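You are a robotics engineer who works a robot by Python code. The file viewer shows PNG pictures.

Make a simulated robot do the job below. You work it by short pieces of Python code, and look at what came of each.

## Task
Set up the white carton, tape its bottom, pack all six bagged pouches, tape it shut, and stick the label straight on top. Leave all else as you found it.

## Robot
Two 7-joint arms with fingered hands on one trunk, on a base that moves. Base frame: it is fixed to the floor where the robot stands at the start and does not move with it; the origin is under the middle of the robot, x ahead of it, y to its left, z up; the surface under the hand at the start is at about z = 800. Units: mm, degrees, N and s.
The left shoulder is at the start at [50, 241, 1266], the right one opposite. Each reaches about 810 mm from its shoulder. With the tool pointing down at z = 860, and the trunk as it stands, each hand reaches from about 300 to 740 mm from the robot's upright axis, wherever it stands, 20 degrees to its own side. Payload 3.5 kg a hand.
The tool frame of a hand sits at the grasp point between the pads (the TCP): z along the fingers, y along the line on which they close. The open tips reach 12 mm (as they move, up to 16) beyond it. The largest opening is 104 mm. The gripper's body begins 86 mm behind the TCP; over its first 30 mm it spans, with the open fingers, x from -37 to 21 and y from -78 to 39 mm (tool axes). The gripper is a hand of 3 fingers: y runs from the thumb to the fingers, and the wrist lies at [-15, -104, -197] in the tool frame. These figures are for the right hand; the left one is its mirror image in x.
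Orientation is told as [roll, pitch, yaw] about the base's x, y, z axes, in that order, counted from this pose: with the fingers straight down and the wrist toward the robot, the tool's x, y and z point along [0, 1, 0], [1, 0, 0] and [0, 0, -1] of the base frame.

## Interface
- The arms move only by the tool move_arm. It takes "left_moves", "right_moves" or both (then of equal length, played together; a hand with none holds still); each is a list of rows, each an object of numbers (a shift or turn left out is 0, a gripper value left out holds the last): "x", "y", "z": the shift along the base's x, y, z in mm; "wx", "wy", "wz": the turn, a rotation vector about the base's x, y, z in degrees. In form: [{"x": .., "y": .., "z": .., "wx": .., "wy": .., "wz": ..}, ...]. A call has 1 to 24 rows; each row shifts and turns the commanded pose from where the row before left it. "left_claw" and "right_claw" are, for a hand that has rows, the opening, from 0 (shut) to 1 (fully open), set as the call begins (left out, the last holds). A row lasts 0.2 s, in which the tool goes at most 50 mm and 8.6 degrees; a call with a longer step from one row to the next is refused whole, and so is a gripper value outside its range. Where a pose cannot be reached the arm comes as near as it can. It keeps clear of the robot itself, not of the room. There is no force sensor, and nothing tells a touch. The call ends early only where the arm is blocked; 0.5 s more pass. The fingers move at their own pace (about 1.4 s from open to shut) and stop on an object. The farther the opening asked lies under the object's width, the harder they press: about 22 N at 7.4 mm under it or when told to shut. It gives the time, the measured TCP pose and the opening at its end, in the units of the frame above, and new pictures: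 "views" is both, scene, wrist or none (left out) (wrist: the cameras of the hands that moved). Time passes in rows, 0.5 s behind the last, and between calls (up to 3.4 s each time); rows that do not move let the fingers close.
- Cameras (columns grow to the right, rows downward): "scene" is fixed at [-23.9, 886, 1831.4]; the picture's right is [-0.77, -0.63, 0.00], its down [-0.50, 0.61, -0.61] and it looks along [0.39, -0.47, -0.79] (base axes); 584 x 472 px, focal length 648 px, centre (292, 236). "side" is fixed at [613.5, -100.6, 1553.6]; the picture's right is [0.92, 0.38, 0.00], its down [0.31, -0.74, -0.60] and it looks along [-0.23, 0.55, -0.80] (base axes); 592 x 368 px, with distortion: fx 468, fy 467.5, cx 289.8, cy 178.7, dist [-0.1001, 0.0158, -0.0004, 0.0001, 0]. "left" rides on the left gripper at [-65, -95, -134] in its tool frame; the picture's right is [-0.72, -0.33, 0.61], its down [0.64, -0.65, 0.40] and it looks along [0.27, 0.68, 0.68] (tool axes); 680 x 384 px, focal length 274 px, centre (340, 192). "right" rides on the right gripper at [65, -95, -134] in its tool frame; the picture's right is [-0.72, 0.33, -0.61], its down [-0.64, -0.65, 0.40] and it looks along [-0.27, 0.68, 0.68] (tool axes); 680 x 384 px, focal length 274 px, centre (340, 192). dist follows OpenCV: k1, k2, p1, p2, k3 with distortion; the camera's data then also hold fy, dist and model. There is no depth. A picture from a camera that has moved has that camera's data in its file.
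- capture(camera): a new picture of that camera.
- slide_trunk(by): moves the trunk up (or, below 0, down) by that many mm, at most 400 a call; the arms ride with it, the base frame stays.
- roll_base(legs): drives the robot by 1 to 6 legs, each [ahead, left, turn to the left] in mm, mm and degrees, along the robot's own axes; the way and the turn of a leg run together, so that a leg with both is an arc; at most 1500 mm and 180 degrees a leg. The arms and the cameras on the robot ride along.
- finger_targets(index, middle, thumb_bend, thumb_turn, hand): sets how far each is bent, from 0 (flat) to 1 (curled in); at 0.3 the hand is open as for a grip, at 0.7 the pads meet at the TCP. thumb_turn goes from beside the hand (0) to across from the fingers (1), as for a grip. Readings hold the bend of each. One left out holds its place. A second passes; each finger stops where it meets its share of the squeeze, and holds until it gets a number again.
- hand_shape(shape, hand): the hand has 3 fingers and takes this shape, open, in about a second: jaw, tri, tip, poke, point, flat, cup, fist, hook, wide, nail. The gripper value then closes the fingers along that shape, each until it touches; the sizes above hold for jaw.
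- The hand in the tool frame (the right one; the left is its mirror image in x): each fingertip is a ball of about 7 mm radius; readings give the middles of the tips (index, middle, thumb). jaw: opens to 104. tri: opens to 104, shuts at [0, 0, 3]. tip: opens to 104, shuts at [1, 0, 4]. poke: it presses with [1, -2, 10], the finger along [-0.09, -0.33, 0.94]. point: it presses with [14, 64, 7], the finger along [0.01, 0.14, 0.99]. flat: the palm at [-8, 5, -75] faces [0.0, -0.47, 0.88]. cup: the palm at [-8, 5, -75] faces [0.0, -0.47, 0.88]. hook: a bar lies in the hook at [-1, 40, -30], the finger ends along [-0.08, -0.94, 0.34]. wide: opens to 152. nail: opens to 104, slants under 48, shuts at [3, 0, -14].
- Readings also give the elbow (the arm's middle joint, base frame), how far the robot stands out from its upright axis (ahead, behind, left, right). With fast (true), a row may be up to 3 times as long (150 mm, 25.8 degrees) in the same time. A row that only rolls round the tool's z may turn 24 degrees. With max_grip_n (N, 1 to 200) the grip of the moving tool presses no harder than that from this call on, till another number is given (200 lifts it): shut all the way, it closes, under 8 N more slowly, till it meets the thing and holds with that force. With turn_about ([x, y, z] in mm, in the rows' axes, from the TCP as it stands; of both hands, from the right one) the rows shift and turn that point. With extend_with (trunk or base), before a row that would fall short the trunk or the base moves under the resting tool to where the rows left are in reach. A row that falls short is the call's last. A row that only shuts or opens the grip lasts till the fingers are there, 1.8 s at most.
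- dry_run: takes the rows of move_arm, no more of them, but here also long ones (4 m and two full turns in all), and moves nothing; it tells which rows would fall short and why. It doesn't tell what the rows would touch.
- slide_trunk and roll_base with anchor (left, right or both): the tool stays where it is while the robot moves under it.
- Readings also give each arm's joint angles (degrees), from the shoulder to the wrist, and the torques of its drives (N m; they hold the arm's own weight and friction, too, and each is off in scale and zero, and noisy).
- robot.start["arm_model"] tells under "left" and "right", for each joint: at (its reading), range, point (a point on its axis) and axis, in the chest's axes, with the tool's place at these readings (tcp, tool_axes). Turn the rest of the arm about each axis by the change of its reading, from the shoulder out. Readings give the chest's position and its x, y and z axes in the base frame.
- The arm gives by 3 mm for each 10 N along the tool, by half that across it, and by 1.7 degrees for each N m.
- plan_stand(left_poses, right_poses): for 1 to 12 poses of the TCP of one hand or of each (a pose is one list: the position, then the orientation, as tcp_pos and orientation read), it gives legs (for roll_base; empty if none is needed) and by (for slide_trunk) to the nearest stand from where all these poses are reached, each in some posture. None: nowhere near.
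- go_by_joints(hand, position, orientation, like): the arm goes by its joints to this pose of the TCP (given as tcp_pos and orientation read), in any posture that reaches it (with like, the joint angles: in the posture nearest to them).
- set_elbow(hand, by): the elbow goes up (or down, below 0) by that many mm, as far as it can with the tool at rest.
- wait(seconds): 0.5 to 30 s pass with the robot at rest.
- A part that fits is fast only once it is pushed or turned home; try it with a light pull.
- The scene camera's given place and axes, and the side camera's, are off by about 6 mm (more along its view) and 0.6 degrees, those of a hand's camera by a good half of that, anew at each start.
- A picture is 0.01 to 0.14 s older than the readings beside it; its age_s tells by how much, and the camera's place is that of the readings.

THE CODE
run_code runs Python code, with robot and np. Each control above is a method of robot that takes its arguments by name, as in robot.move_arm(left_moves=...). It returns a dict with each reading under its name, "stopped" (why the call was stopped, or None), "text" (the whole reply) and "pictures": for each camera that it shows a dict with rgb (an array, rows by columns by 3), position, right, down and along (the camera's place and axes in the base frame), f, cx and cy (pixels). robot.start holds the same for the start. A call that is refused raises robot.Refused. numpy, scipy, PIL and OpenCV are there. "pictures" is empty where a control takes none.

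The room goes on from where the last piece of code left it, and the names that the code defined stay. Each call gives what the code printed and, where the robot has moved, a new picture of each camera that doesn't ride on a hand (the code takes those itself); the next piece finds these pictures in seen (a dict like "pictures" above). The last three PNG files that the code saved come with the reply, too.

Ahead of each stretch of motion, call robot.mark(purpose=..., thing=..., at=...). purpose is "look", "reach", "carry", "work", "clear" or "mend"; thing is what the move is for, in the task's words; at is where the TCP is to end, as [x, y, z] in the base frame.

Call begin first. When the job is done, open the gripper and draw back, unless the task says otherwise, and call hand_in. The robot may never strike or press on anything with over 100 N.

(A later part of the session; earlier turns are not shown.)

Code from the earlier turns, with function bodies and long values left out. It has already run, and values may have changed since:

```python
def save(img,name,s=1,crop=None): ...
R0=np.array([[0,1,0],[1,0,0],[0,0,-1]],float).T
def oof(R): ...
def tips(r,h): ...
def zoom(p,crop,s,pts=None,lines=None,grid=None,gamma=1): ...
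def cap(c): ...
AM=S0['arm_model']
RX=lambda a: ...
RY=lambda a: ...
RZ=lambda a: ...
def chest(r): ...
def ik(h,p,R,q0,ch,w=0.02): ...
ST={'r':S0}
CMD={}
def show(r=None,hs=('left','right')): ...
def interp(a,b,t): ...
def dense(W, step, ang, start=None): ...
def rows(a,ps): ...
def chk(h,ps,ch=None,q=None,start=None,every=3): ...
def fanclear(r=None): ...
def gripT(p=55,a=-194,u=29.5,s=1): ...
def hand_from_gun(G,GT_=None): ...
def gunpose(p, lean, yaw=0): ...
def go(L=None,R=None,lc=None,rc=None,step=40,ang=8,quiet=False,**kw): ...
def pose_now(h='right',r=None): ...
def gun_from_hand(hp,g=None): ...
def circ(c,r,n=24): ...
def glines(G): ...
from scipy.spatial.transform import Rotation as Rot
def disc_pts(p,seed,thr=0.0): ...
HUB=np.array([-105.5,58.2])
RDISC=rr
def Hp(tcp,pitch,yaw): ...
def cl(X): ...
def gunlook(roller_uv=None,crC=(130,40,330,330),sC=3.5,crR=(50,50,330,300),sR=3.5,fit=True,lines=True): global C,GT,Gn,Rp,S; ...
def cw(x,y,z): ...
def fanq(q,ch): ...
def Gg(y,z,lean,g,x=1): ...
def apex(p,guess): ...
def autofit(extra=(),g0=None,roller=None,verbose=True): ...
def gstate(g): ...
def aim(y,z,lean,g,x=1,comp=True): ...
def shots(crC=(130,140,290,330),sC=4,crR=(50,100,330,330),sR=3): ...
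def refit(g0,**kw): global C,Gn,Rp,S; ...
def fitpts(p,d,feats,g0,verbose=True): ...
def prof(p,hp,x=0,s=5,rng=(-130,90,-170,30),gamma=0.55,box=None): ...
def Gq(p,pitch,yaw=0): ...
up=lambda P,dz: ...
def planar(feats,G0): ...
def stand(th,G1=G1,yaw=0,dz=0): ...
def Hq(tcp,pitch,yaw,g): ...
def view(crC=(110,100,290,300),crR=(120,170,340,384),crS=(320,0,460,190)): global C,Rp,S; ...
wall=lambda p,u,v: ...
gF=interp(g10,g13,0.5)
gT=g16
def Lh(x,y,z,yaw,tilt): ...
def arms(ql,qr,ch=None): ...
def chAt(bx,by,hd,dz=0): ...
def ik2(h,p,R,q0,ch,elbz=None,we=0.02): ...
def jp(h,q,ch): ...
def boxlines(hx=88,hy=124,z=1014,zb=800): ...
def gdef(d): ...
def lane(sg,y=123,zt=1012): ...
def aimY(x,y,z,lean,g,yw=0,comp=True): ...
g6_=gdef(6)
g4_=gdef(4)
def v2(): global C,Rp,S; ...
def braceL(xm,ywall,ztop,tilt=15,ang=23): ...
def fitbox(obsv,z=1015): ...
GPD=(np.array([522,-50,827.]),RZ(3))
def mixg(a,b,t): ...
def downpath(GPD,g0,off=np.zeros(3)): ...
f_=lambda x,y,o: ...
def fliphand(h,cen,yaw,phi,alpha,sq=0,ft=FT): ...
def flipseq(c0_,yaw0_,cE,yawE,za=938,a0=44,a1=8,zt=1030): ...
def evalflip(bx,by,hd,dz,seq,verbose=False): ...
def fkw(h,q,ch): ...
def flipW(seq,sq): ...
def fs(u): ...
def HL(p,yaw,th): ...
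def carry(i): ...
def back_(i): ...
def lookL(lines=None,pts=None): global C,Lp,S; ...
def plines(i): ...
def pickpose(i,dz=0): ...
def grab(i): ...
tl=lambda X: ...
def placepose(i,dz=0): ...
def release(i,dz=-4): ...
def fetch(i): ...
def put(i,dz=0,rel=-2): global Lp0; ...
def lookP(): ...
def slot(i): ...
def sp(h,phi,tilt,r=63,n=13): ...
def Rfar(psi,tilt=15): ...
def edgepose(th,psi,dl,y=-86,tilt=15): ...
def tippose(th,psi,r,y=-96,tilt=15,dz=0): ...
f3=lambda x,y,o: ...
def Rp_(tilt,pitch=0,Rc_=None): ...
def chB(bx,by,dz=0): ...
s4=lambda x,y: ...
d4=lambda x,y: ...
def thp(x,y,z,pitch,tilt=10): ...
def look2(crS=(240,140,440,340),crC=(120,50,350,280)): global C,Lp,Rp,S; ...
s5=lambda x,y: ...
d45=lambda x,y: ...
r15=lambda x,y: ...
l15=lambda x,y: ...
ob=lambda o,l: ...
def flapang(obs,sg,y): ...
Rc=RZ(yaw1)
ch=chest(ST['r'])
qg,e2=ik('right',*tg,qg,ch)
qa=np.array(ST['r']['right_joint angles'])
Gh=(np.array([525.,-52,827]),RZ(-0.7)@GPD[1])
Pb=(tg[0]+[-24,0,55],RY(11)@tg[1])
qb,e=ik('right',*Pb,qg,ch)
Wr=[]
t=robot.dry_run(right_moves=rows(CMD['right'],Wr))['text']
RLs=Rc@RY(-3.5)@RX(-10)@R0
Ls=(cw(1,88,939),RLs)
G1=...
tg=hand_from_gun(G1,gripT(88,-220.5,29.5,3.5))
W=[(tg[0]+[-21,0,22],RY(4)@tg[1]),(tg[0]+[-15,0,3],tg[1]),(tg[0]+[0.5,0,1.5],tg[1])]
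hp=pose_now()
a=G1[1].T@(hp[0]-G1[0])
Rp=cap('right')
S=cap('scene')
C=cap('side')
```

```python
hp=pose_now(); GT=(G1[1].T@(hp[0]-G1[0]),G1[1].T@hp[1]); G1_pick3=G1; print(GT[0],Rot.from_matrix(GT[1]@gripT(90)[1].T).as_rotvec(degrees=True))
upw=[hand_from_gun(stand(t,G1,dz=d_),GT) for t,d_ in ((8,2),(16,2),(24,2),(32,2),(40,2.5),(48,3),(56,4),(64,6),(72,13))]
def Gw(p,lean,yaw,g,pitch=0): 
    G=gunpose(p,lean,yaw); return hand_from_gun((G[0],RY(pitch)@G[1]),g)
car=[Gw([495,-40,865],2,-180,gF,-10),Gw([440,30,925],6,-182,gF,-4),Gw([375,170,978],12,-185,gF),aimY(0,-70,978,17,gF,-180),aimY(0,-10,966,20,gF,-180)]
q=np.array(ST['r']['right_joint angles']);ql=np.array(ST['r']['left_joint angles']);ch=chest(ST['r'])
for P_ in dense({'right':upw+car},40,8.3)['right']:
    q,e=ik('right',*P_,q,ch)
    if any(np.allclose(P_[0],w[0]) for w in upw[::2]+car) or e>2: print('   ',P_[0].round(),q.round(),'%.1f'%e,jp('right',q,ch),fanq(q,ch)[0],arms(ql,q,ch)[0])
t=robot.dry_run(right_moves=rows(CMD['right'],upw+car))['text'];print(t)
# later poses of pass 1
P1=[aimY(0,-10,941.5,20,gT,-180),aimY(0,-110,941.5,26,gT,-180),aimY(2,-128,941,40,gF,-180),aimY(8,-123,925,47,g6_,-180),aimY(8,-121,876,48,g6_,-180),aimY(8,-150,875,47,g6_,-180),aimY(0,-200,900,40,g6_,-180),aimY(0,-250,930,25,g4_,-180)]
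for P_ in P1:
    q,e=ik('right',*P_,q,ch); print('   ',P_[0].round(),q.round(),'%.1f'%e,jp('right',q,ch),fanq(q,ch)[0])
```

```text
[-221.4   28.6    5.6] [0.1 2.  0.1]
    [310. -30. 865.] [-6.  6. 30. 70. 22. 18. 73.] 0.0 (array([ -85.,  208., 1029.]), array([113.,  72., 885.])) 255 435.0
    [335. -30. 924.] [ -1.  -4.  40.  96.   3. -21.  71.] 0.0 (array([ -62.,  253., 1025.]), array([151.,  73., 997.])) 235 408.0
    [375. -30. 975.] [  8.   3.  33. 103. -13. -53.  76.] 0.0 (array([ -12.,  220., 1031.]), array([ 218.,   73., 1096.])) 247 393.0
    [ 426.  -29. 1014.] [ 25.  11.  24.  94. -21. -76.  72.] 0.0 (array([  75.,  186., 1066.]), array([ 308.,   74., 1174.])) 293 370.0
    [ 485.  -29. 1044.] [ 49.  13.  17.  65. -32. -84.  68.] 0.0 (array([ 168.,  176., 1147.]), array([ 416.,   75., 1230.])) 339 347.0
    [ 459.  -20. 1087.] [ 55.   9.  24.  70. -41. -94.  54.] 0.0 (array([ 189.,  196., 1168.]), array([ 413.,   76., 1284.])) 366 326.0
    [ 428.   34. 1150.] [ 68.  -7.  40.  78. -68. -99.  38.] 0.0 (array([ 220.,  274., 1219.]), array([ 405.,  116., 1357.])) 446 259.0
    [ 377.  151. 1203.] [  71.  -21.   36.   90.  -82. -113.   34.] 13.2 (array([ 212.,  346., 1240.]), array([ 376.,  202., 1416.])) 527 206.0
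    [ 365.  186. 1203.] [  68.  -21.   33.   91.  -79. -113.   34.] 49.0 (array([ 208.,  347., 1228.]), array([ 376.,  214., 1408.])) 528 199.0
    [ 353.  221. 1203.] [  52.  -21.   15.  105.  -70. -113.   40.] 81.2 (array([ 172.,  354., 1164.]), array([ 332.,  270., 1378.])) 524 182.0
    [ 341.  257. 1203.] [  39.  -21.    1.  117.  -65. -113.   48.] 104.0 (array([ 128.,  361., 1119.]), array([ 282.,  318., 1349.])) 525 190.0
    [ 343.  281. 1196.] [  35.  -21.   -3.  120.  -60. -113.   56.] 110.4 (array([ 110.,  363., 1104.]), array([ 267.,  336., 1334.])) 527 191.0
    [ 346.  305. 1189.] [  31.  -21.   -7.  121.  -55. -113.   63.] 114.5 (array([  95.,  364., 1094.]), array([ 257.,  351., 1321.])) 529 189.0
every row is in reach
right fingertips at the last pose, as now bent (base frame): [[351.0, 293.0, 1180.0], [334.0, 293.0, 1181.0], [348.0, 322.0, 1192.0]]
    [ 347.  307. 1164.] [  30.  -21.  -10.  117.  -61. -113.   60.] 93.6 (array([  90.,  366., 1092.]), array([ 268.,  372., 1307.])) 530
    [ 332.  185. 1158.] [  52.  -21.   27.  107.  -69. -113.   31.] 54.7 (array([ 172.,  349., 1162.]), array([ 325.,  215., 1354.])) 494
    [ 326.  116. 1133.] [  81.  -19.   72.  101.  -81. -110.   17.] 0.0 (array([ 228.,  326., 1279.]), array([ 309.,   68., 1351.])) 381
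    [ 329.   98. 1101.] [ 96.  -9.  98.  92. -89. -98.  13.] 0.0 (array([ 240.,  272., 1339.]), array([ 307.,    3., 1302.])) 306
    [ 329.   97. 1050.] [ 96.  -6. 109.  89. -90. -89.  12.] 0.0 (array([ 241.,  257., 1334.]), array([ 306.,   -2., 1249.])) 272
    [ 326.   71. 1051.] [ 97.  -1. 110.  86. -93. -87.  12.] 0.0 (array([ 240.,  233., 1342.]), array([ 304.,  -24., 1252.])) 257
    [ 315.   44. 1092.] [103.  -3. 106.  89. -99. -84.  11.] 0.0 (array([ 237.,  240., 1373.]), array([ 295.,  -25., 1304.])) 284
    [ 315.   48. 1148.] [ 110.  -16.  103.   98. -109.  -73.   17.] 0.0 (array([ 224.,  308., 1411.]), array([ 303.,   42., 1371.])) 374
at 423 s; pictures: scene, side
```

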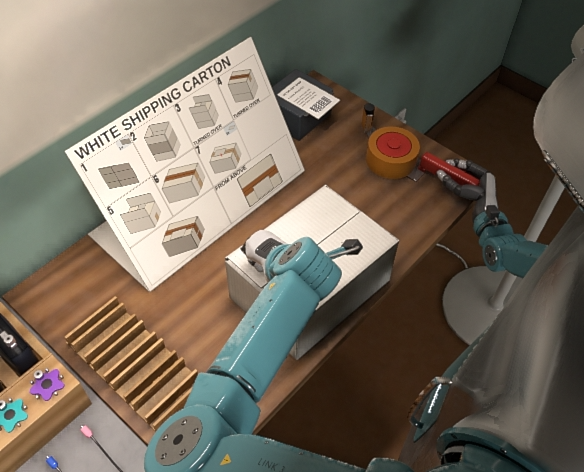

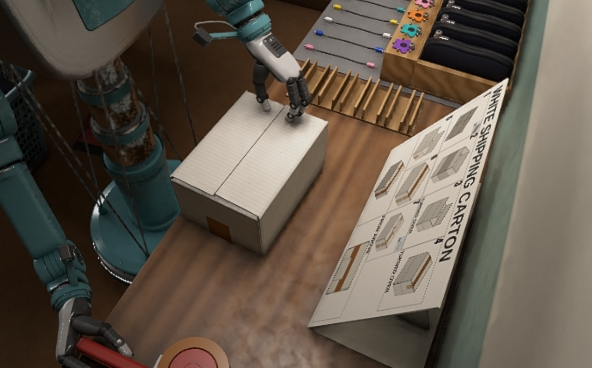

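```python
allP=car+P1
for dz in (0,70):
  ch_=(ch[0]+[0,0,dz],ch[1]); print('dz',dz)
  q=np.array([110,-10,103,98,-109,-73,17.])
  for P_ in allP[::-1]:
    for k in range(3): q,e=ik('right',*P_,q,ch_)
    print('   ',P_[0].round(),q.round(),'%.1f'%e,jp('right',q,ch_),fanq(q,ch_)[0],arms(ql,q,ch_)[0])
print(robot.dry_run(right_moves=rows(CMD['right'],upw[1::2]+[upw[-1]]+car+P1))['text'])
```

```text
dz 0
    [ 315.   48. 1148.] [ 120.  -13.  114.   98. -119.  -64.   21.] 0.0 (array([ 211.,  294., 1452.]), array([ 303.,   42., 1371.])) 374 388.0
    [ 315.   44. 1092.] [ 108.   -1.  113.   89. -105.  -78.   12.] 0.0 (array([ 232.,  230., 1398.]), array([ 295.,  -25., 1304.])) 284 386.0
    [ 326.   71. 1051.] [101.   0. 114.  86. -97. -83.  12.] 0.0 (array([ 238.,  227., 1358.]), array([ 304.,  -24., 1252.])) 257 366.0
    [ 329.   97. 1050.] [101.  -4. 116.  89. -96. -82.  13.] 0.0 (array([ 239.,  246., 1361.]), array([ 306.,   -2., 1249.])) 272 354.0
    [ 329.   98. 1101.] [ 110.   -5.  115.   92. -103.  -83.   15.] 0.0 (array([ 231.,  252., 1404.]), array([ 307.,    3., 1302.])) 306 377.0
    [ 326.  116. 1133.] [ 124.  -13.  124.  101. -118.  -66.   24.] 0.0 (array([ 202.,  299., 1469.]), array([ 309.,   68., 1351.])) 381 379.0
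    [ 332.  185. 1158.] [ 139.  -21.  145.  103. -148.  -50.   54.] 24.5 (array([ 152.,  346., 1520.]), array([ 335.,  185., 1382.])) 494 337.0
    [ 347.  307. 1164.] [ 123.  -21.  145.   62. -154.  -89.   77.] 92.9 (array([ 199.,  346., 1450.]), array([ 462.,  280., 1382.])) 550 263.0
    [ 346.  305. 1189.] [ 132.  -21.  145.   76. -146.  -83.   69.] 77.5 (array([ 176.,  346., 1490.]), array([ 422.,  240., 1412.])) 550 273.0
    [ 341.  257. 1203.] [ 138.  -21.  145.   87. -150.  -74.   65.] 59.8 (array([ 155.,  346., 1517.]), array([ 387.,  215., 1430.])) 550 310.0
    [ 377.  151. 1203.] [ 139.  -21.  145.   92. -162.  -55.   69.] 4.4 (array([ 152.,  346., 1520.]), array([ 371.,  204., 1419.])) 542 379.0
    [ 428.   34. 1150.] [ 113.  -17.  116.   78. -134.  -51.   48.] 0.0 (array([ 220.,  318., 1415.]), array([ 405.,  116., 1357.])) 459 349.0
    [ 459.  -20. 1087.] [  98.  -11.  108.   70. -118.  -44.   44.] 0.0 (array([ 238.,  286., 1345.]), array([ 413.,   76., 1284.])) 399 315.0
dz 70
    [ 315.   48. 1148.] [ 112.  -11.  118.   98. -110.  -58.   18.] 0.0 (array([ 227.,  287., 1482.]), array([ 303.,   42., 1371.])) 374 363.0
    [ 315.   44. 1092.] [ 98.   0. 114.  86. -95. -76.  11.] 0.0 (array([ 239.,  227., 1411.]), array([ 295.,  -25., 1304.])) 284 357.0
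    [ 326.   71. 1051.] [ 89.   1. 114.  80. -86. -82.  12.] 0.0 (array([ 238.,  224., 1365.]), array([ 304.,  -24., 1252.])) 257 335.0
    [ 329.   97. 1050.] [ 89.  -3. 114.  83. -85. -82.  13.] 0.0 (array([ 239.,  244., 1367.]), array([ 306.,   -2., 1249.])) 272 319.0
    [ 329.   98. 1101.] [ 98.  -5. 115.  89. -93. -82.  12.] 0.0 (array([ 240.,  251., 1413.]), array([ 307.,    3., 1302.])) 306 339.0
    [ 326.  116. 1133.] [ 114.  -13.  125.  100. -107.  -62.   19.] 0.0 (array([ 223.,  296., 1490.]), array([ 309.,   68., 1351.])) 381 358.0
    [ 332.  185. 1158.] [ 130.  -21.  145.  104. -138.  -42.   49.] 25.2 (array([ 182.,  346., 1551.]), array([ 335.,  184., 1381.])) 492 313.0
    [ 347.  307. 1164.] [ 114.  -21.  145.   60. -152.  -83.   79.] 93.9 (array([ 215.,  346., 1478.]), array([ 467.,  283., 1374.])) 581 226.0
    [ 346.  305. 1189.] [ 124.  -21.  145.   78. -141.  -75.   66.] 80.2 (array([ 196.,  346., 1525.]), array([ 423.,  234., 1406.])) 578 241.0
    [ 341.  257. 1203.] [ 130.  -21.  145.   90. -144.  -65.   62.] 63.1 (array([ 180.,  346., 1554.]), array([ 387.,  209., 1426.])) 555 282.0
    [ 377.  151. 1203.] [ 131.  -21.  145.   93. -158.  -47.   69.] 5.9 (array([ 178.,  346., 1557.]), array([ 375.,  202., 1420.])) 542 353.0
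    [ 428.   34. 1150.] [ 105.  -16.  119.   78. -131.  -45.   50.] 0.0 (array([ 230.,  314., 1449.]), array([ 405.,  116., 1357.])) 459 321.0
    [ 459.  -20. 1087.] [  89.  -10.  108.   65. -114.  -40.   48.] 0.0 (array([ 238.,  277., 1369.]), array([ 413.,   76., 1284.])) 399 292.0
every row is in reach
right fingertips at the last pose, as now bent (base frame): [[320.0, 37.0, 1138.0], [303.0, 37.0, 1138.0], [317.0, 64.0, 1154.0]]
at 423 s; pictures: scene, side
```

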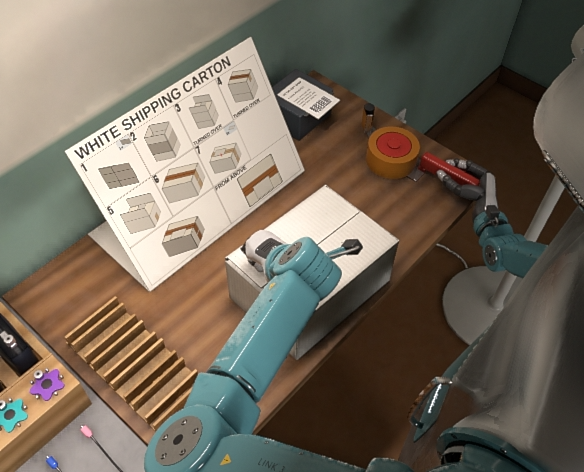

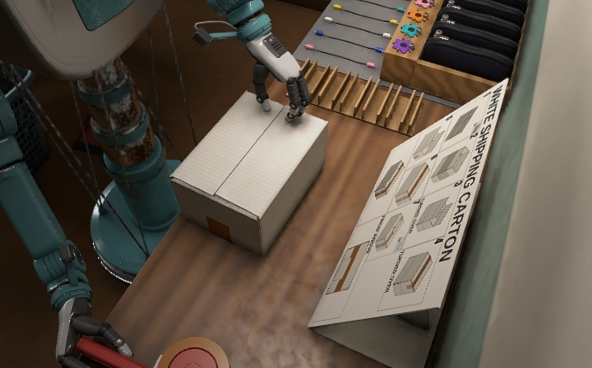

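```python
rg=np.array(AM['right']['range']); rng=np.random.default_rng(1)
def sols(P_,ch_,n=40,h='right'):
    out=[]; rg=np.array(AM[h]['range'])
    for i in range(n):
        q=rng.uniform(rg[:,0]+5,rg[:,1]-5); q,e=ik(h,*P_,q,ch_); q,e=ik(h,*P_,q,ch_,w=0.005)
        if e<1 and not any(np.abs(q-o).max()<20 for o in out): out.append(q)
    return out
for P_ in (car[2],car[4],P1[1],P1[3]):
    print(P_[0].round(),np.round(oof(P_[1])))
    for q in sols(P_,ch): print('    ',q.round(),jp('right',q,ch),fanq(q,ch)[0],'margin',np.minimum(q-rg[:,0],rg[:,1]-q).min().round())
```

```text
[ 377.  151. 1203.] [ -1.  13. -94.]
     [ 126.   45. -122.   92.   96. -100.  132.] (array([ 138.,   56., 1442.]), array([ 371.,  211., 1418.])) 409 margin 15.0
     [-47. 139.  46.  92. 102. -94. 131.] (array([ 134.,   70., 1469.]), array([ 371.,  210., 1418.])) 437 margin 8.0
     [-47. 139.  46.  92. -78.  94. -49.] (array([ 134.,   70., 1469.]), array([ 371.,  210., 1418.])) 437 margin 8.0
     [ 126.   45. -122.   92.  -84.  100.  -48.] (array([ 138.,   56., 1442.]), array([ 371.,  210., 1418.])) 409 margin 15.0
[ 346.  305. 1189.] [ -1.  21. -96.]
     [-63. 145.  73. 100. -76. 100. -24.] (array([ 182.,  103., 1428.]), array([ 339.,  334., 1411.])) 432 margin 2.0
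     [ 124.   33. -116.  100.  -72.   94.  -25.] (array([ 175.,  112., 1454.]), array([ 339.,  334., 1410.])) 456 margin 21.0
     [ 126.   32. -119.  100.  110.  -92.  154.] (array([ 172.,  115., 1462.]), array([ 339.,  334., 1410.])) 464 margin 18.0
     [ -63.  145.   73.  100.  103. -100.  156.] (array([ 182.,  103., 1427.]), array([ 339.,  334., 1410.])) 431 margin 2.0
[ 332.  185. 1158.] [ -1.  18. -92.]
     [ 122.   53. -118.  108.   94.  -96.  142.] (array([ 123.,   29., 1413.]), array([ 321.,  223., 1378.])) 370 margin 19.0
     [ 121.   53. -116.  108.  -87.   97.  -38.] (array([ 123.,   28., 1411.]), array([ 321.,  223., 1378.])) 367 margin 18.0
     [-44. 134.  42. 108. 102. -84. 140.] (array([ 118.,   51., 1465.]), array([ 321.,  223., 1378.])) 424 margin 13.0
     [-45. 134.  43. 108. -78.  84. -40.] (array([ 118.,   51., 1464.]), array([ 321.,  223., 1378.])) 422 margin 13.0
[ 329.   98. 1101.] [ -0.  54. -95.]
     [-40. 113.  22.  92. 125. -63.  98.] (array([  47.,  -20., 1404.]), array([ 307.,    3., 1302.])) 296 margin 26.0
     [ 110.   -4.  116.   92. -104.  -82.   15.] (array([ 230.,  251., 1407.]), array([ 307.,    3., 1302.])) 306 margin 19.0
     [ 76.  77. -74.  92. 102. -84. 108.] (array([  30.,  -36., 1308.]), array([ 307.,    3., 1302.])) 260 margin 31.0
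     [ 95.  78. -97.  92. -74.  80. -73.] (array([  31.,  -36., 1327.]), array([ 307.,    3., 1302.])) 267 margin 35.0
     [-37. 118.  13.  92. -47.  59. -86.] (array([  55.,   -9., 1425.]), array([ 307.,    3., 1302.])) 302 margin 29.0
     [ 121.    2.  129.   92.   63.   70. -160.] (array([ 212.,  220., 1452.]), array([ 307.,    3., 1302.])) 306 margin 12.0
     [ 68.  77. -65.  92. -80.  86. -72.] (array([  29.,  -35., 1300.]), array([ 307.,    3., 1302.])) 257 margin 29.0
at 423 s; pictures: none, as the robot has not moved
```

```python
robot.mark(purpose='carry',thing='tape gun',at=car[-1][0].round().tolist())
go(R=upw+car[:2],step=40,ang=8.3); print(fanclear(),ST['r']['right_fingertips'])
print(robot.dry_run(right_moves=rows(CMD['right'],car[2:]+P1))['text'])
q=np.array(ST['r']['right_joint angles']);ch=chest(ST['r'])
for P_ in dense({'right':car[2:]+P1},40,8.3)['right']:
    q,e=ik('right',*P_,q,ch)
    if any(np.allclose(P_[0],w[0]) for w in car+P1) or e>2: print('   ',P_[0].round(),q.round(),'%.1f'%e,jp('right',q,ch),fanq(q,ch)[0],arms(ql,q,ch)[0])
Rp=cap('right');S=cap('scene');C=cap('side'); Gn=gun_from_hand(pose_now(),gF)
save(zoom(Rp,(140,200,340,384),5,lines=glines(Gn),grid=10,gamma=0.6),'a.png');save(zoom(S,(300,0,460,190),5,lines=glines(Gn),grid=10,gamma=0.7),'b.png')
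```

```text
t 426.6 stopped: None base [-99.0, 491.2, 0.4] chest [-82.3, 492.3, 1328.2]
  right [ 427.6   32.  1149.7] [2.7, 6.4, -90.7] gap 14.7 bend [0.65, 0.66, 0.62, 1.0] err [-0.1 -2.4 -0.4] [-0.2 -0.3 -0.3] 
    q [58.7, 8.8, 15.9, 78.1, -41.4, -114.8, 50.5] tq [17.91, 1.39, -2.11, 4.76, -0.35, 0.64, 0.19] elb [199.4, 201.7, 1183.5]
389 [[7.1, 13.4, 4.4], [-10.2, 13.5, 3.1], [1.5, -17.8, 2.7]]
right hand would fall short: row 2, 3, 4, 5, 6 (row 2: joint 2, 6 at its end (1 is at the shoulder); short by 102.0 mm and 5.0 degrees; another posture of the arm reaches the last pose; with extend_with the robot looks for a place from which the rows are in reach)
right fingertips at the last pose, as now bent (base frame): [[321.0, 37.0, 1137.0], [304.0, 38.0, 1138.0], [319.0, 64.0, 1154.0]]
    [ 377.  151. 1203.] [  71.  -21.   36.   90.  -82. -113.   33.] 14.1 (array([ 213.,  345., 1240.]), array([ 377.,  201., 1415.])) 527 206.0
    [ 365.  186. 1203.] [  68.  -21.   33.   92.  -79. -113.   34.] 50.0 (array([ 208.,  346., 1226.]), array([ 376.,  214., 1407.])) 527 199.0
    [ 353.  221. 1203.] [  52.  -21.   15.  106.  -70. -113.   40.] 81.9 (array([ 171.,  354., 1162.]), array([ 331.,  271., 1377.])) 523 182.0
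    [ 341.  257. 1203.] [  39.  -21.    1.  118.  -65. -113.   48.] 104.7 (array([ 128.,  360., 1117.]), array([ 281.,  318., 1348.])) 524 190.0
    [ 343.  281. 1196.] [  34.  -21.   -4.  120.  -60. -113.   56.] 111.0 (array([ 109.,  362., 1103.]), array([ 267.,  337., 1333.])) 526 191.0
    [ 346.  305. 1189.] [  31.  -21.   -7.  122.  -55. -113.   63.] 115.0 (array([  94.,  364., 1093.]), array([ 256.,  351., 1321.])) 528 190.0
    [ 347.  306. 1176.] [  30.  -21.   -9.  120.  -58. -113.   61.] 104.6 (array([  92.,  365., 1092.]), array([ 262.,  361., 1314.])) 529 184.0
    [ 347.  307. 1164.] [  30.  -21.  -10.  117.  -61. -113.   60.] 94.2 (array([  90.,  365., 1090.]), array([ 267.,  372., 1307.])) 529 177.0
    [ 343.  276. 1162.] [  32.  -21.   -4.  118.  -62. -113.   54.] 87.1 (array([ 101.,  362., 1096.]), array([ 276.,  343., 1314.])) 527 187.0
    [ 340.  246. 1161.] [  36.  -21.    3.  117.  -63. -113.   47.] 79.2 (array([ 116.,  359., 1106.]), array([ 287.,  309., 1322.])) 524 194.0
    [ 336.  215. 1159.] [  42.  -21.   13.  114.  -65. -113.   40.] 69.4 (array([ 139.,  355., 1124.]), array([ 303.,  270., 1334.])) 513 194.0
    [ 332.  185. 1158.] [  52.  -21.   26.  108.  -69. -113.   31.] 55.6 (array([ 172.,  349., 1160.]), array([ 324.,  216., 1353.])) 494 186.0
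    [ 330.  162. 1150.] [  72.  -21.   53.   98.  -79. -113.   23.] 38.8 (array([ 215.,  340., 1239.]), array([ 343.,  128., 1369.])) 447 210.0
    [ 328.  139. 1142.] [  75.  -21.   61.  101.  -79. -113.   19.] 13.7 (array([ 219.,  338., 1253.]), array([ 322.,  102., 1363.])) 417 218.0
    [ 326.  116. 1133.] [  87.  -21.   79.  101.  -86. -104.   16.] 0.0 (array([ 230.,  333., 1305.]), array([ 309.,   68., 1351.])) 381 254.0
    [ 329.   98. 1101.] [104.  -7. 108.  92. -97. -90.  13.] 0.0 (array([ 237.,  264., 1377.]), array([ 307.,    3., 1302.])) 306 353.0
    [ 329.   97. 1050.] [101.  -4. 115.  89. -96. -83.  12.] 0.0 (array([ 240.,  247., 1359.]), array([ 306.,   -2., 1249.])) 272 353.0
    [ 326.   71. 1051.] [100.  -0. 114.  86. -96. -83.  12.] 0.0 (array([ 239.,  228., 1356.]), array([ 304.,  -24., 1252.])) 257 364.0
    [ 315.   44. 1092.] [ 105.   -2.  109.   90. -102.  -82.   11.] 0.0 (array([ 236.,  236., 1383.]), array([ 295.,  -25., 1304.])) 284 374.0
    [ 315.   48. 1148.] [ 116.  -14.  109.   98. -114.  -68.   19.] 0.0 (array([ 217.,  301., 1435.]), array([ 303.,   42., 1371.])) 374 373.0
at 427 s; pictures: scene, side, a.png, b.png
```

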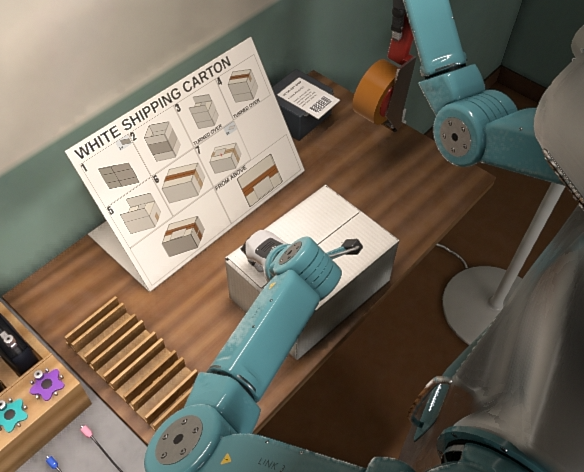

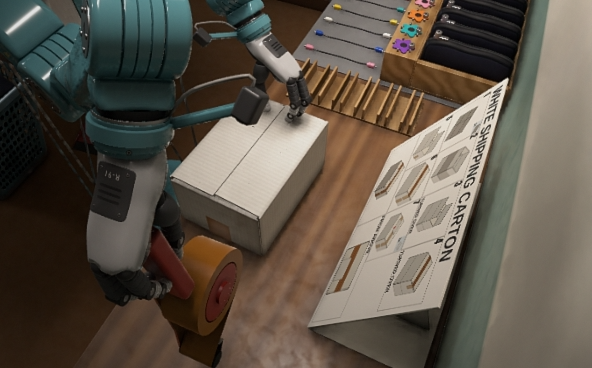

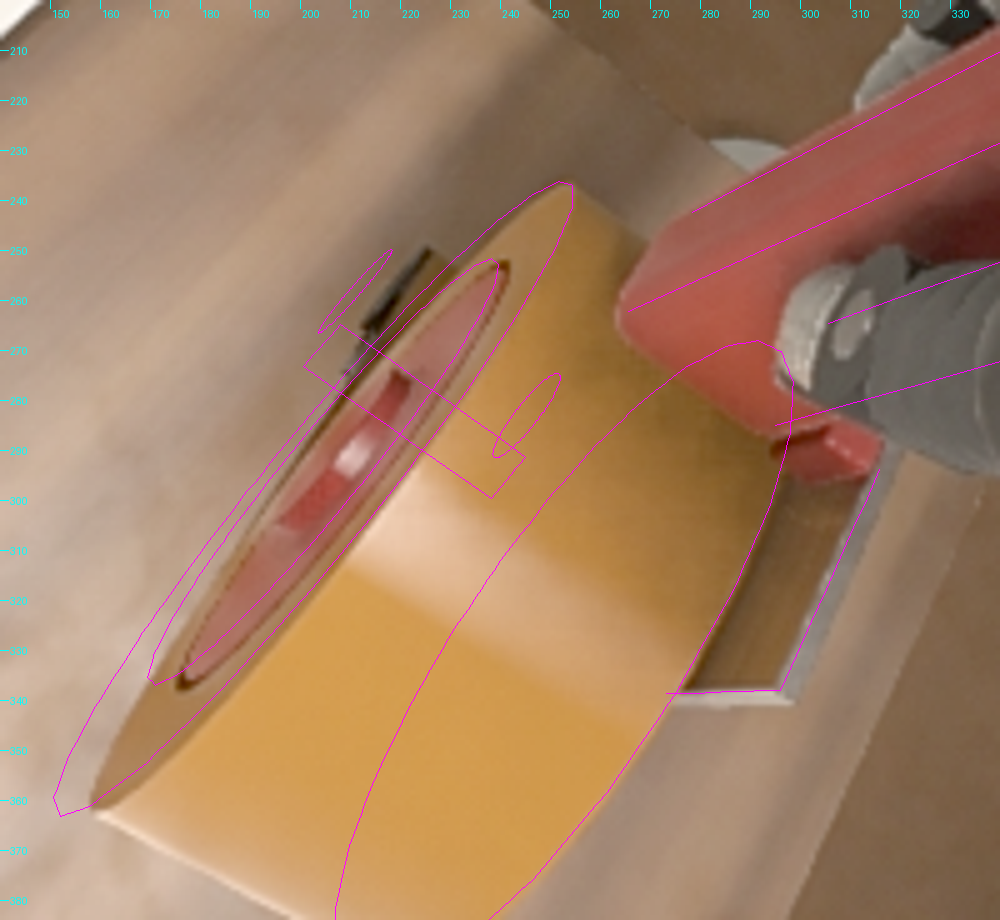

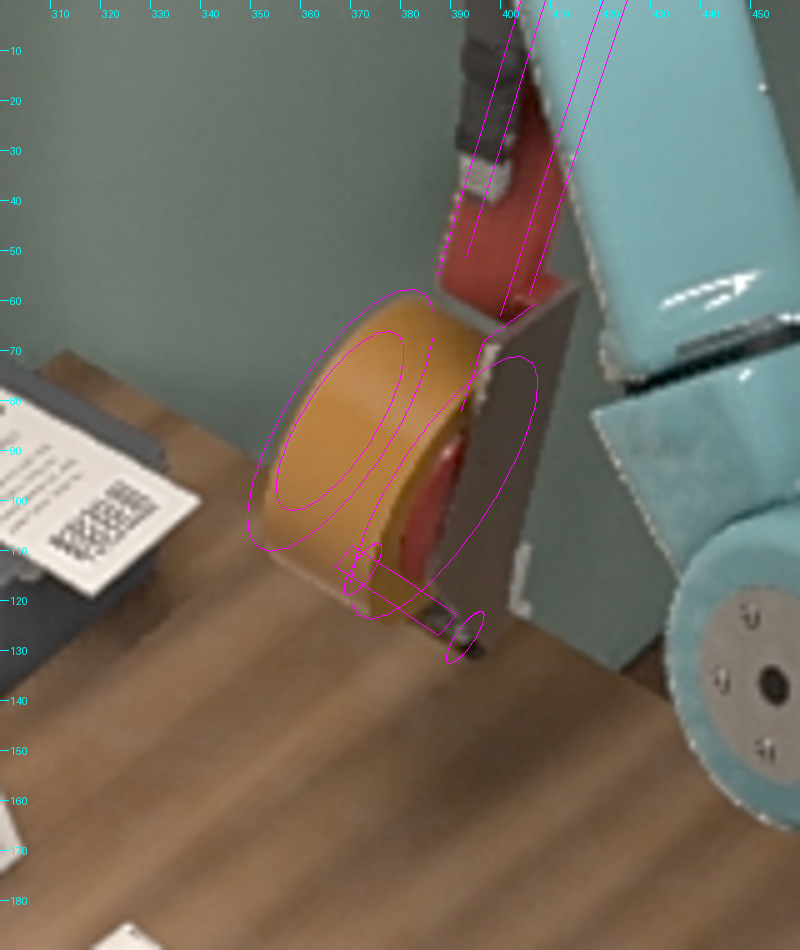

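```python
save(zoom(Rp,(145,225,315,375),6.5,grid=10,gamma=0.7),'a.png');save(zoom(S,(340,30,430,145),9,grid=10,gamma=0.7),'b.png');save(zoom(C,(130,220,260,368),7,grid=10,gamma=0.6),'c.png'); print(HUB,RDISC)
```

```text
[-105.5   58.2] 36.429796997994416
at 427 s; pictures: a.png, b.png, c.png
```

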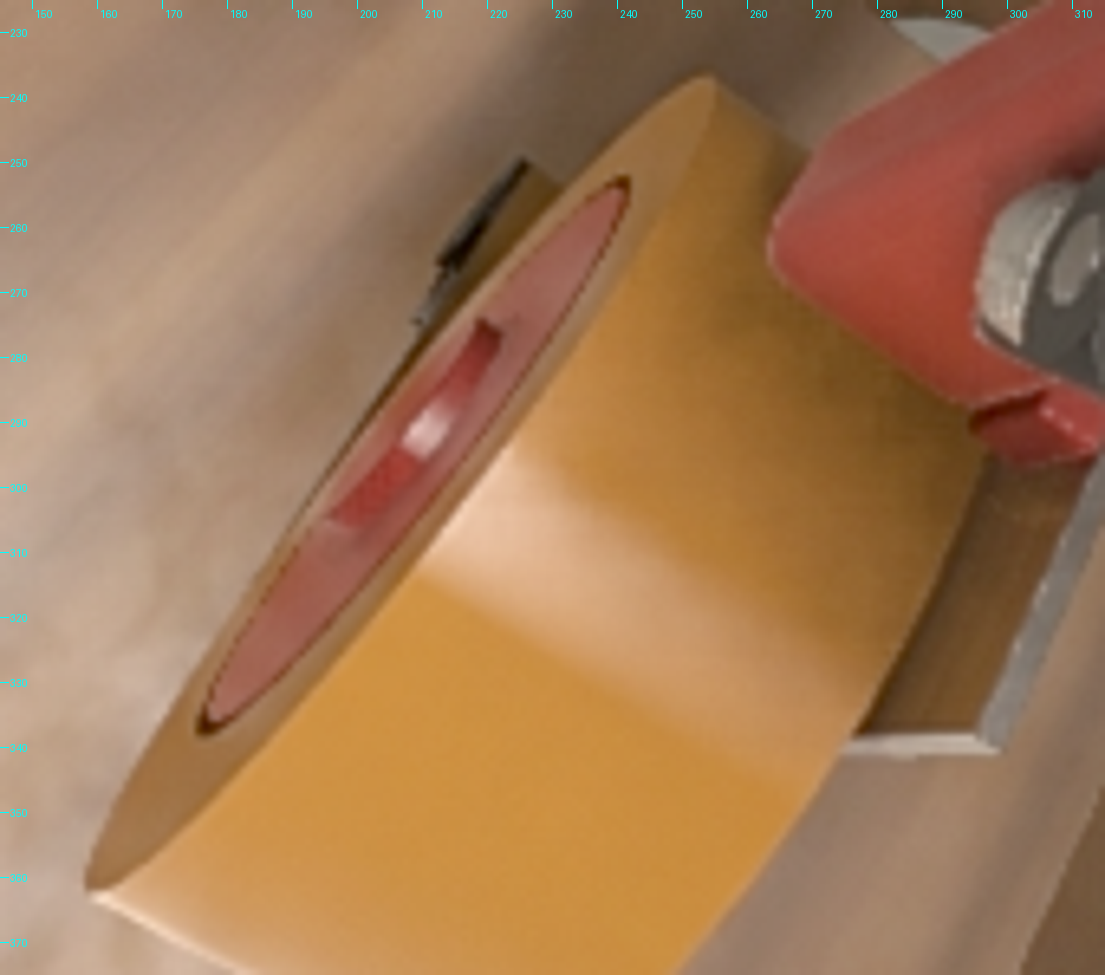

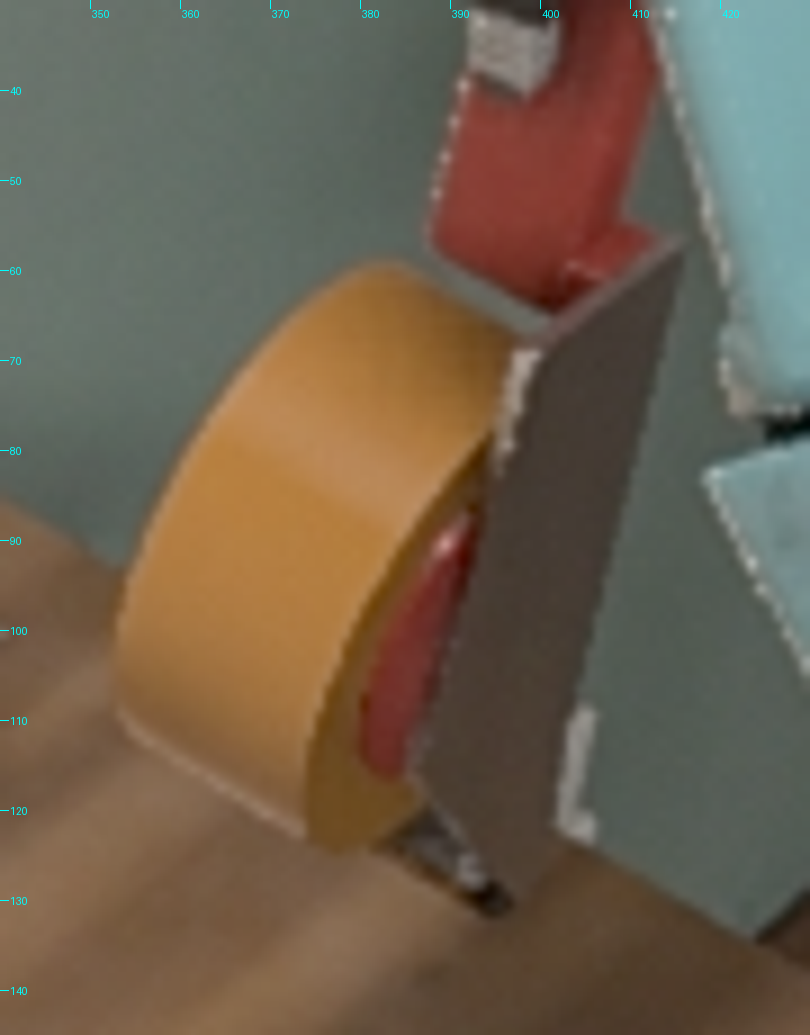

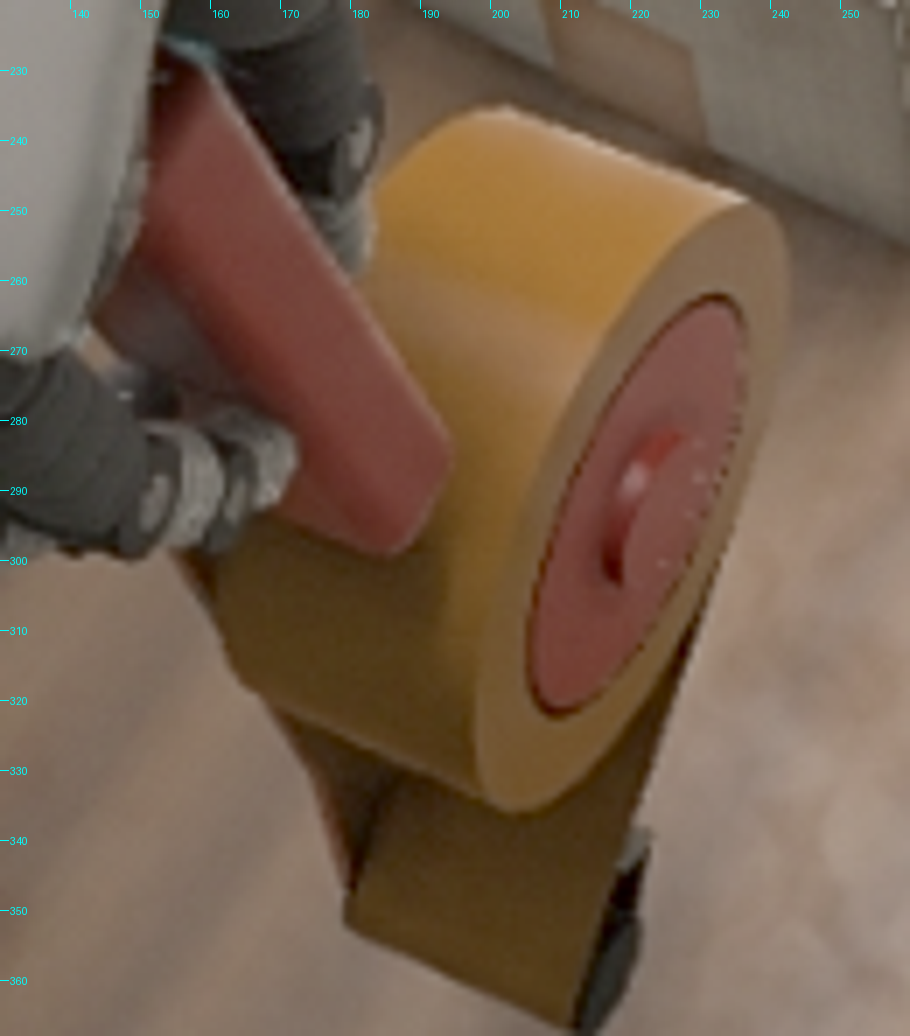

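```python
a65=lambda x,y:(145+x/6.5,225+y/6.5); s9=lambda x,y:(340+x/9,30+y/9); c7=lambda x,y:(130+x/7,220+y/7)
d=np.array([a65(*p) for p in ((628,178),(201,731),(545,372),(420,530),(300,665),(530,257),(262,605))])
g30=fitpts(Rp,d,[(Rp,[0,0,27],a65(482,215)),(Rp,[-180.6,71,-26],a65(995,750)),(S,[-180.5,15.7,-25.5],s9(683,240)),(S,[-180.5,71,-25.5],s9(540,352)),(S,[-75.5,73,-27],s9(412,765)),(C,[0,0,27],c7(610,975)),(C,[-105.5,58.2,28.5],c7(668,510))],gF)
np.set_printoptions(precision=3,suppress=True); print(g30); print('vs gF',Rot.from_matrix(g30[1]@gF[1].T).as_rotvec(degrees=True)); np.set_printoptions(precision=1)
Gn=gun_from_hand(pose_now(),g30); print(Gn[0],gun_from_hand(pose_now(),gF)[0])
save(zoom(Rp,(140,200,340,384),5,lines=glines(Gn),grid=10,gamma=0.6),'a.png');save(zoom(C,(130,220,260,368),6,lines=glines(Gn),grid=10,gamma=0.6),'c.png')
```

```text
grip [-223.7   26.7    4.5] rot [ -0.6 -34.8   2.8] res [ 1.1  1.7  0.3  0.5  0.   1.5  0.2  0.2 -0.8 -0.1 -0.5 -0.2 -1.2 -3.1 -0.2 -1.3  1.3  2.1 -0.5  0.1 -0.  -0.3  0.2 -0.   0.2 -0.  -0.   0. ]
tips in gun [[-218.7   13.6   11.9]
 [-220.1   13.1   -5.4]
 [-221.8   44.6    5.6]]
(array([-223.713,   26.67 ,    4.495]), array([[ 0.004,  0.042,  0.999],
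       [ 0.024, -0.999,  0.042],
       [ 1.   ,  0.024, -0.005]]))
vs gF [-0.234 -1.457  1.907]
[433.6  20.9 924.7] [440.9  26.7 924.7]
at 427 s; pictures: a.png, c.png
```

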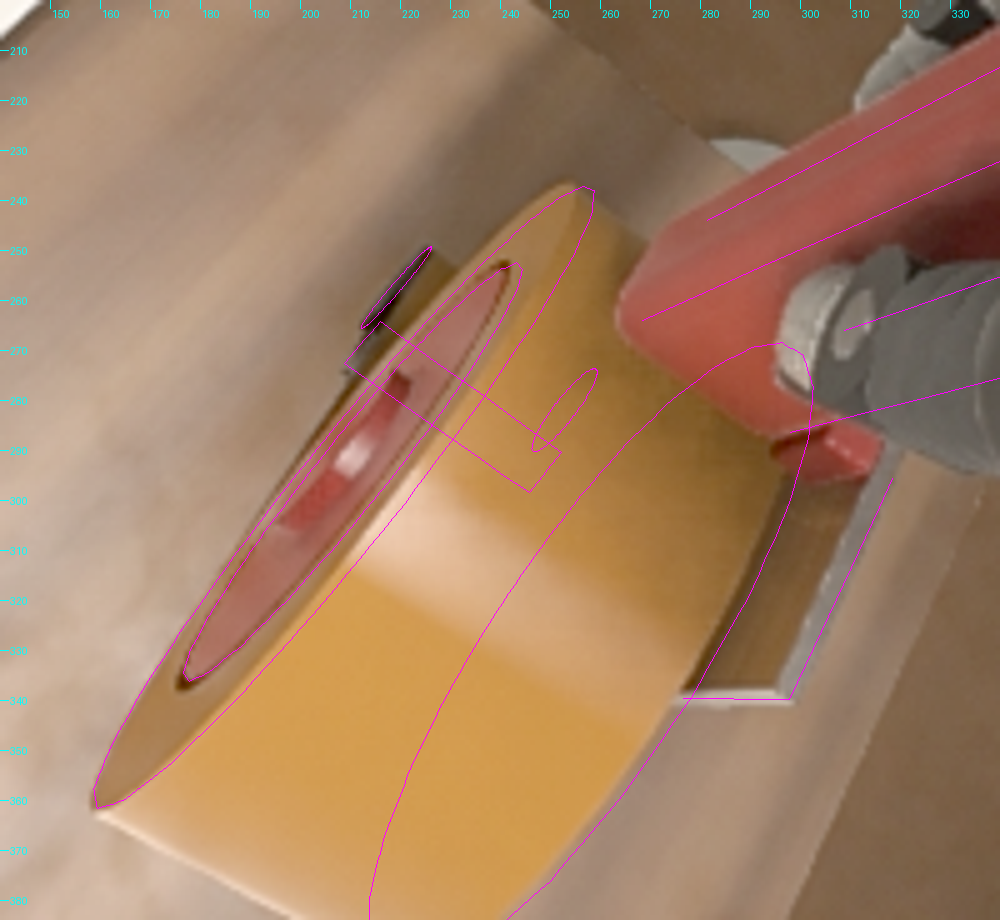

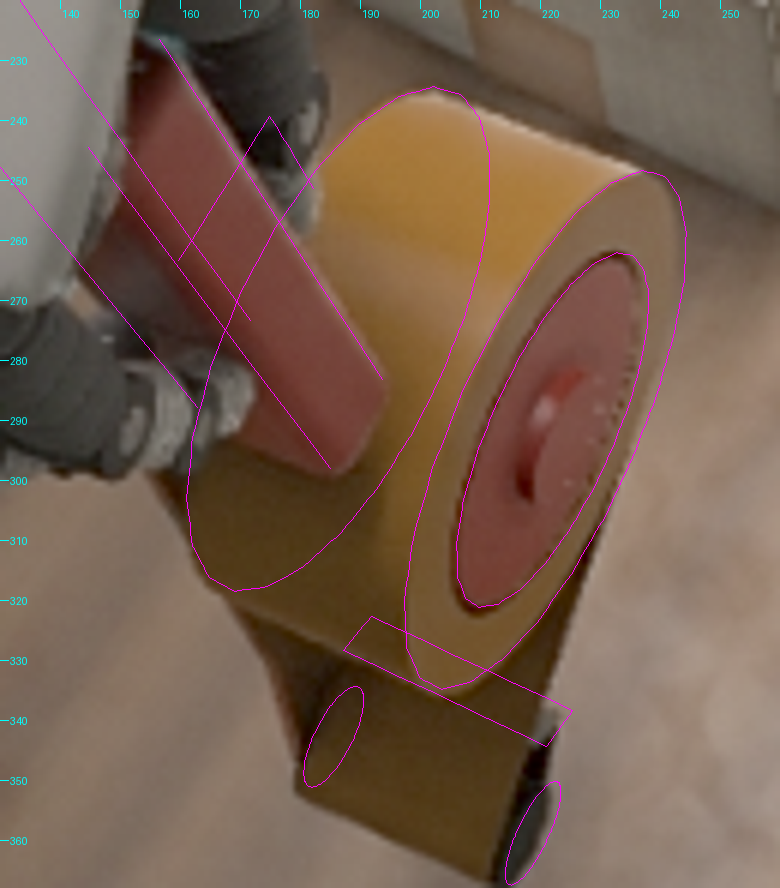

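```python
x=fitbox([ob(s5(891,552),(-86,-120)),ob(s5(393,962),(-86,120)),ob(s5(28,640),(86,120)),ob(d45(186,618),(-86,-120)),ob(d45(580,798),(86,-120)),ob(d45(889,370),(86,120)),ob(d45(526,228),(-86,120))],z=930)
c1=np.array([350.1,364.7,0]);yaw1=-6.7;Rc=RZ(yaw1)
W=[Gw([405,85,932],24,-184,g4_),aimY(8,-175,934,42,g4_,-180),aimY(8,-143,931,47,g6_,-180)]
t=robot.dry_run(right_moves=rows(CMD['right'],W+[aimY(8,-123,931,47,g6_,-180),aimY(8,-121,875,48,g6_,-180)]))['text'];print(t)
if t.startswith('every'):
    Ld=(CMD['left'][0]+[0,0,-1.5],CMD['left'][1])
    robot.mark(purpose='carry',thing='tape gun',at=W[-1][0].round().tolist())
    go(L=[Ld]*3,R=W,step=[35,30,16],ang=6); print(fanclear()); gstate(g6_);gstate(g30)
def v3(crC=(170,160,290,270),crS=(320,130,420,250)):
    global Rp,C,S
    Rp=cap('right');C=cap('side');S=cap('scene')
    save(zoom(C,crC,8,gamma=0.6,grid=10),'a.png');save(zoom(Rp,(150,190,290,330),7,gamma=0.6,grid=10),'b.png');save(zoom(S,crS,8,gamma=0.6,grid=10),'c.png')
v3()
```

```text
[350.5 364.7  -6.8] [[1.3, -1.9], [-0.5, 2.7], [-1.2, -1.7], [-0.5, 1.6], [1.7, -3.3], [-1.4, 1.2], [0.8, 1.5]]
every row is in reach
right fingertips at the last pose, as now bent (base frame): [[336.0, 92.0, 1036.0], [319.0, 92.0, 1035.0], [333.0, 109.0, 1061.0]]
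t 429.6 stopped: None base [-99.0, 491.2, 0.4] chest [-83.6, 492.0, 1329.4]
  left [363.1 451.1 943.1] [-10.0, -3.5, -6.7] gap 37.3 bend [0.56, 0.57, 0.55, 1.0] err [ 1.2 -1.   5.6] [ 0.  -0.   0.2] 
    q [55.8, 14.5, -84.5, 94.9, 16.0, -69.6, 82.7] tq [7.85, -0.56, 2.95, 1.76, 0.39, 0.13, -0.1] elb [178.4, 781.6, 1151.5]
  right [ 327.4   76.1 1108.1] [0.3, 52.7, -94.6] gap 14.7 bend [0.65, 0.65, 0.62, 1.0] err [-0.4 -1.8  1. ] [-0.9 -0.3 -0.2] 
    q [80.4, -5.4, 78.7, 89.3, -73.1, -115.0, 14.8] tq [15.92, 0.33, -6.18, 0.97, 0.26, -0.96, -0.07] elb [235.1, 252.7, 1270.6]
297
roller [   9.3 -147.3  932.9] lean -46.2 s axis [1.0, -0.003, 0.006]
roller [   2.3 -134.4  944.7] lean -50.3 s axis [1.0, 0.015, -0.013]
at 430 s; pictures: scene, side, a.png, b.png, c.png
```

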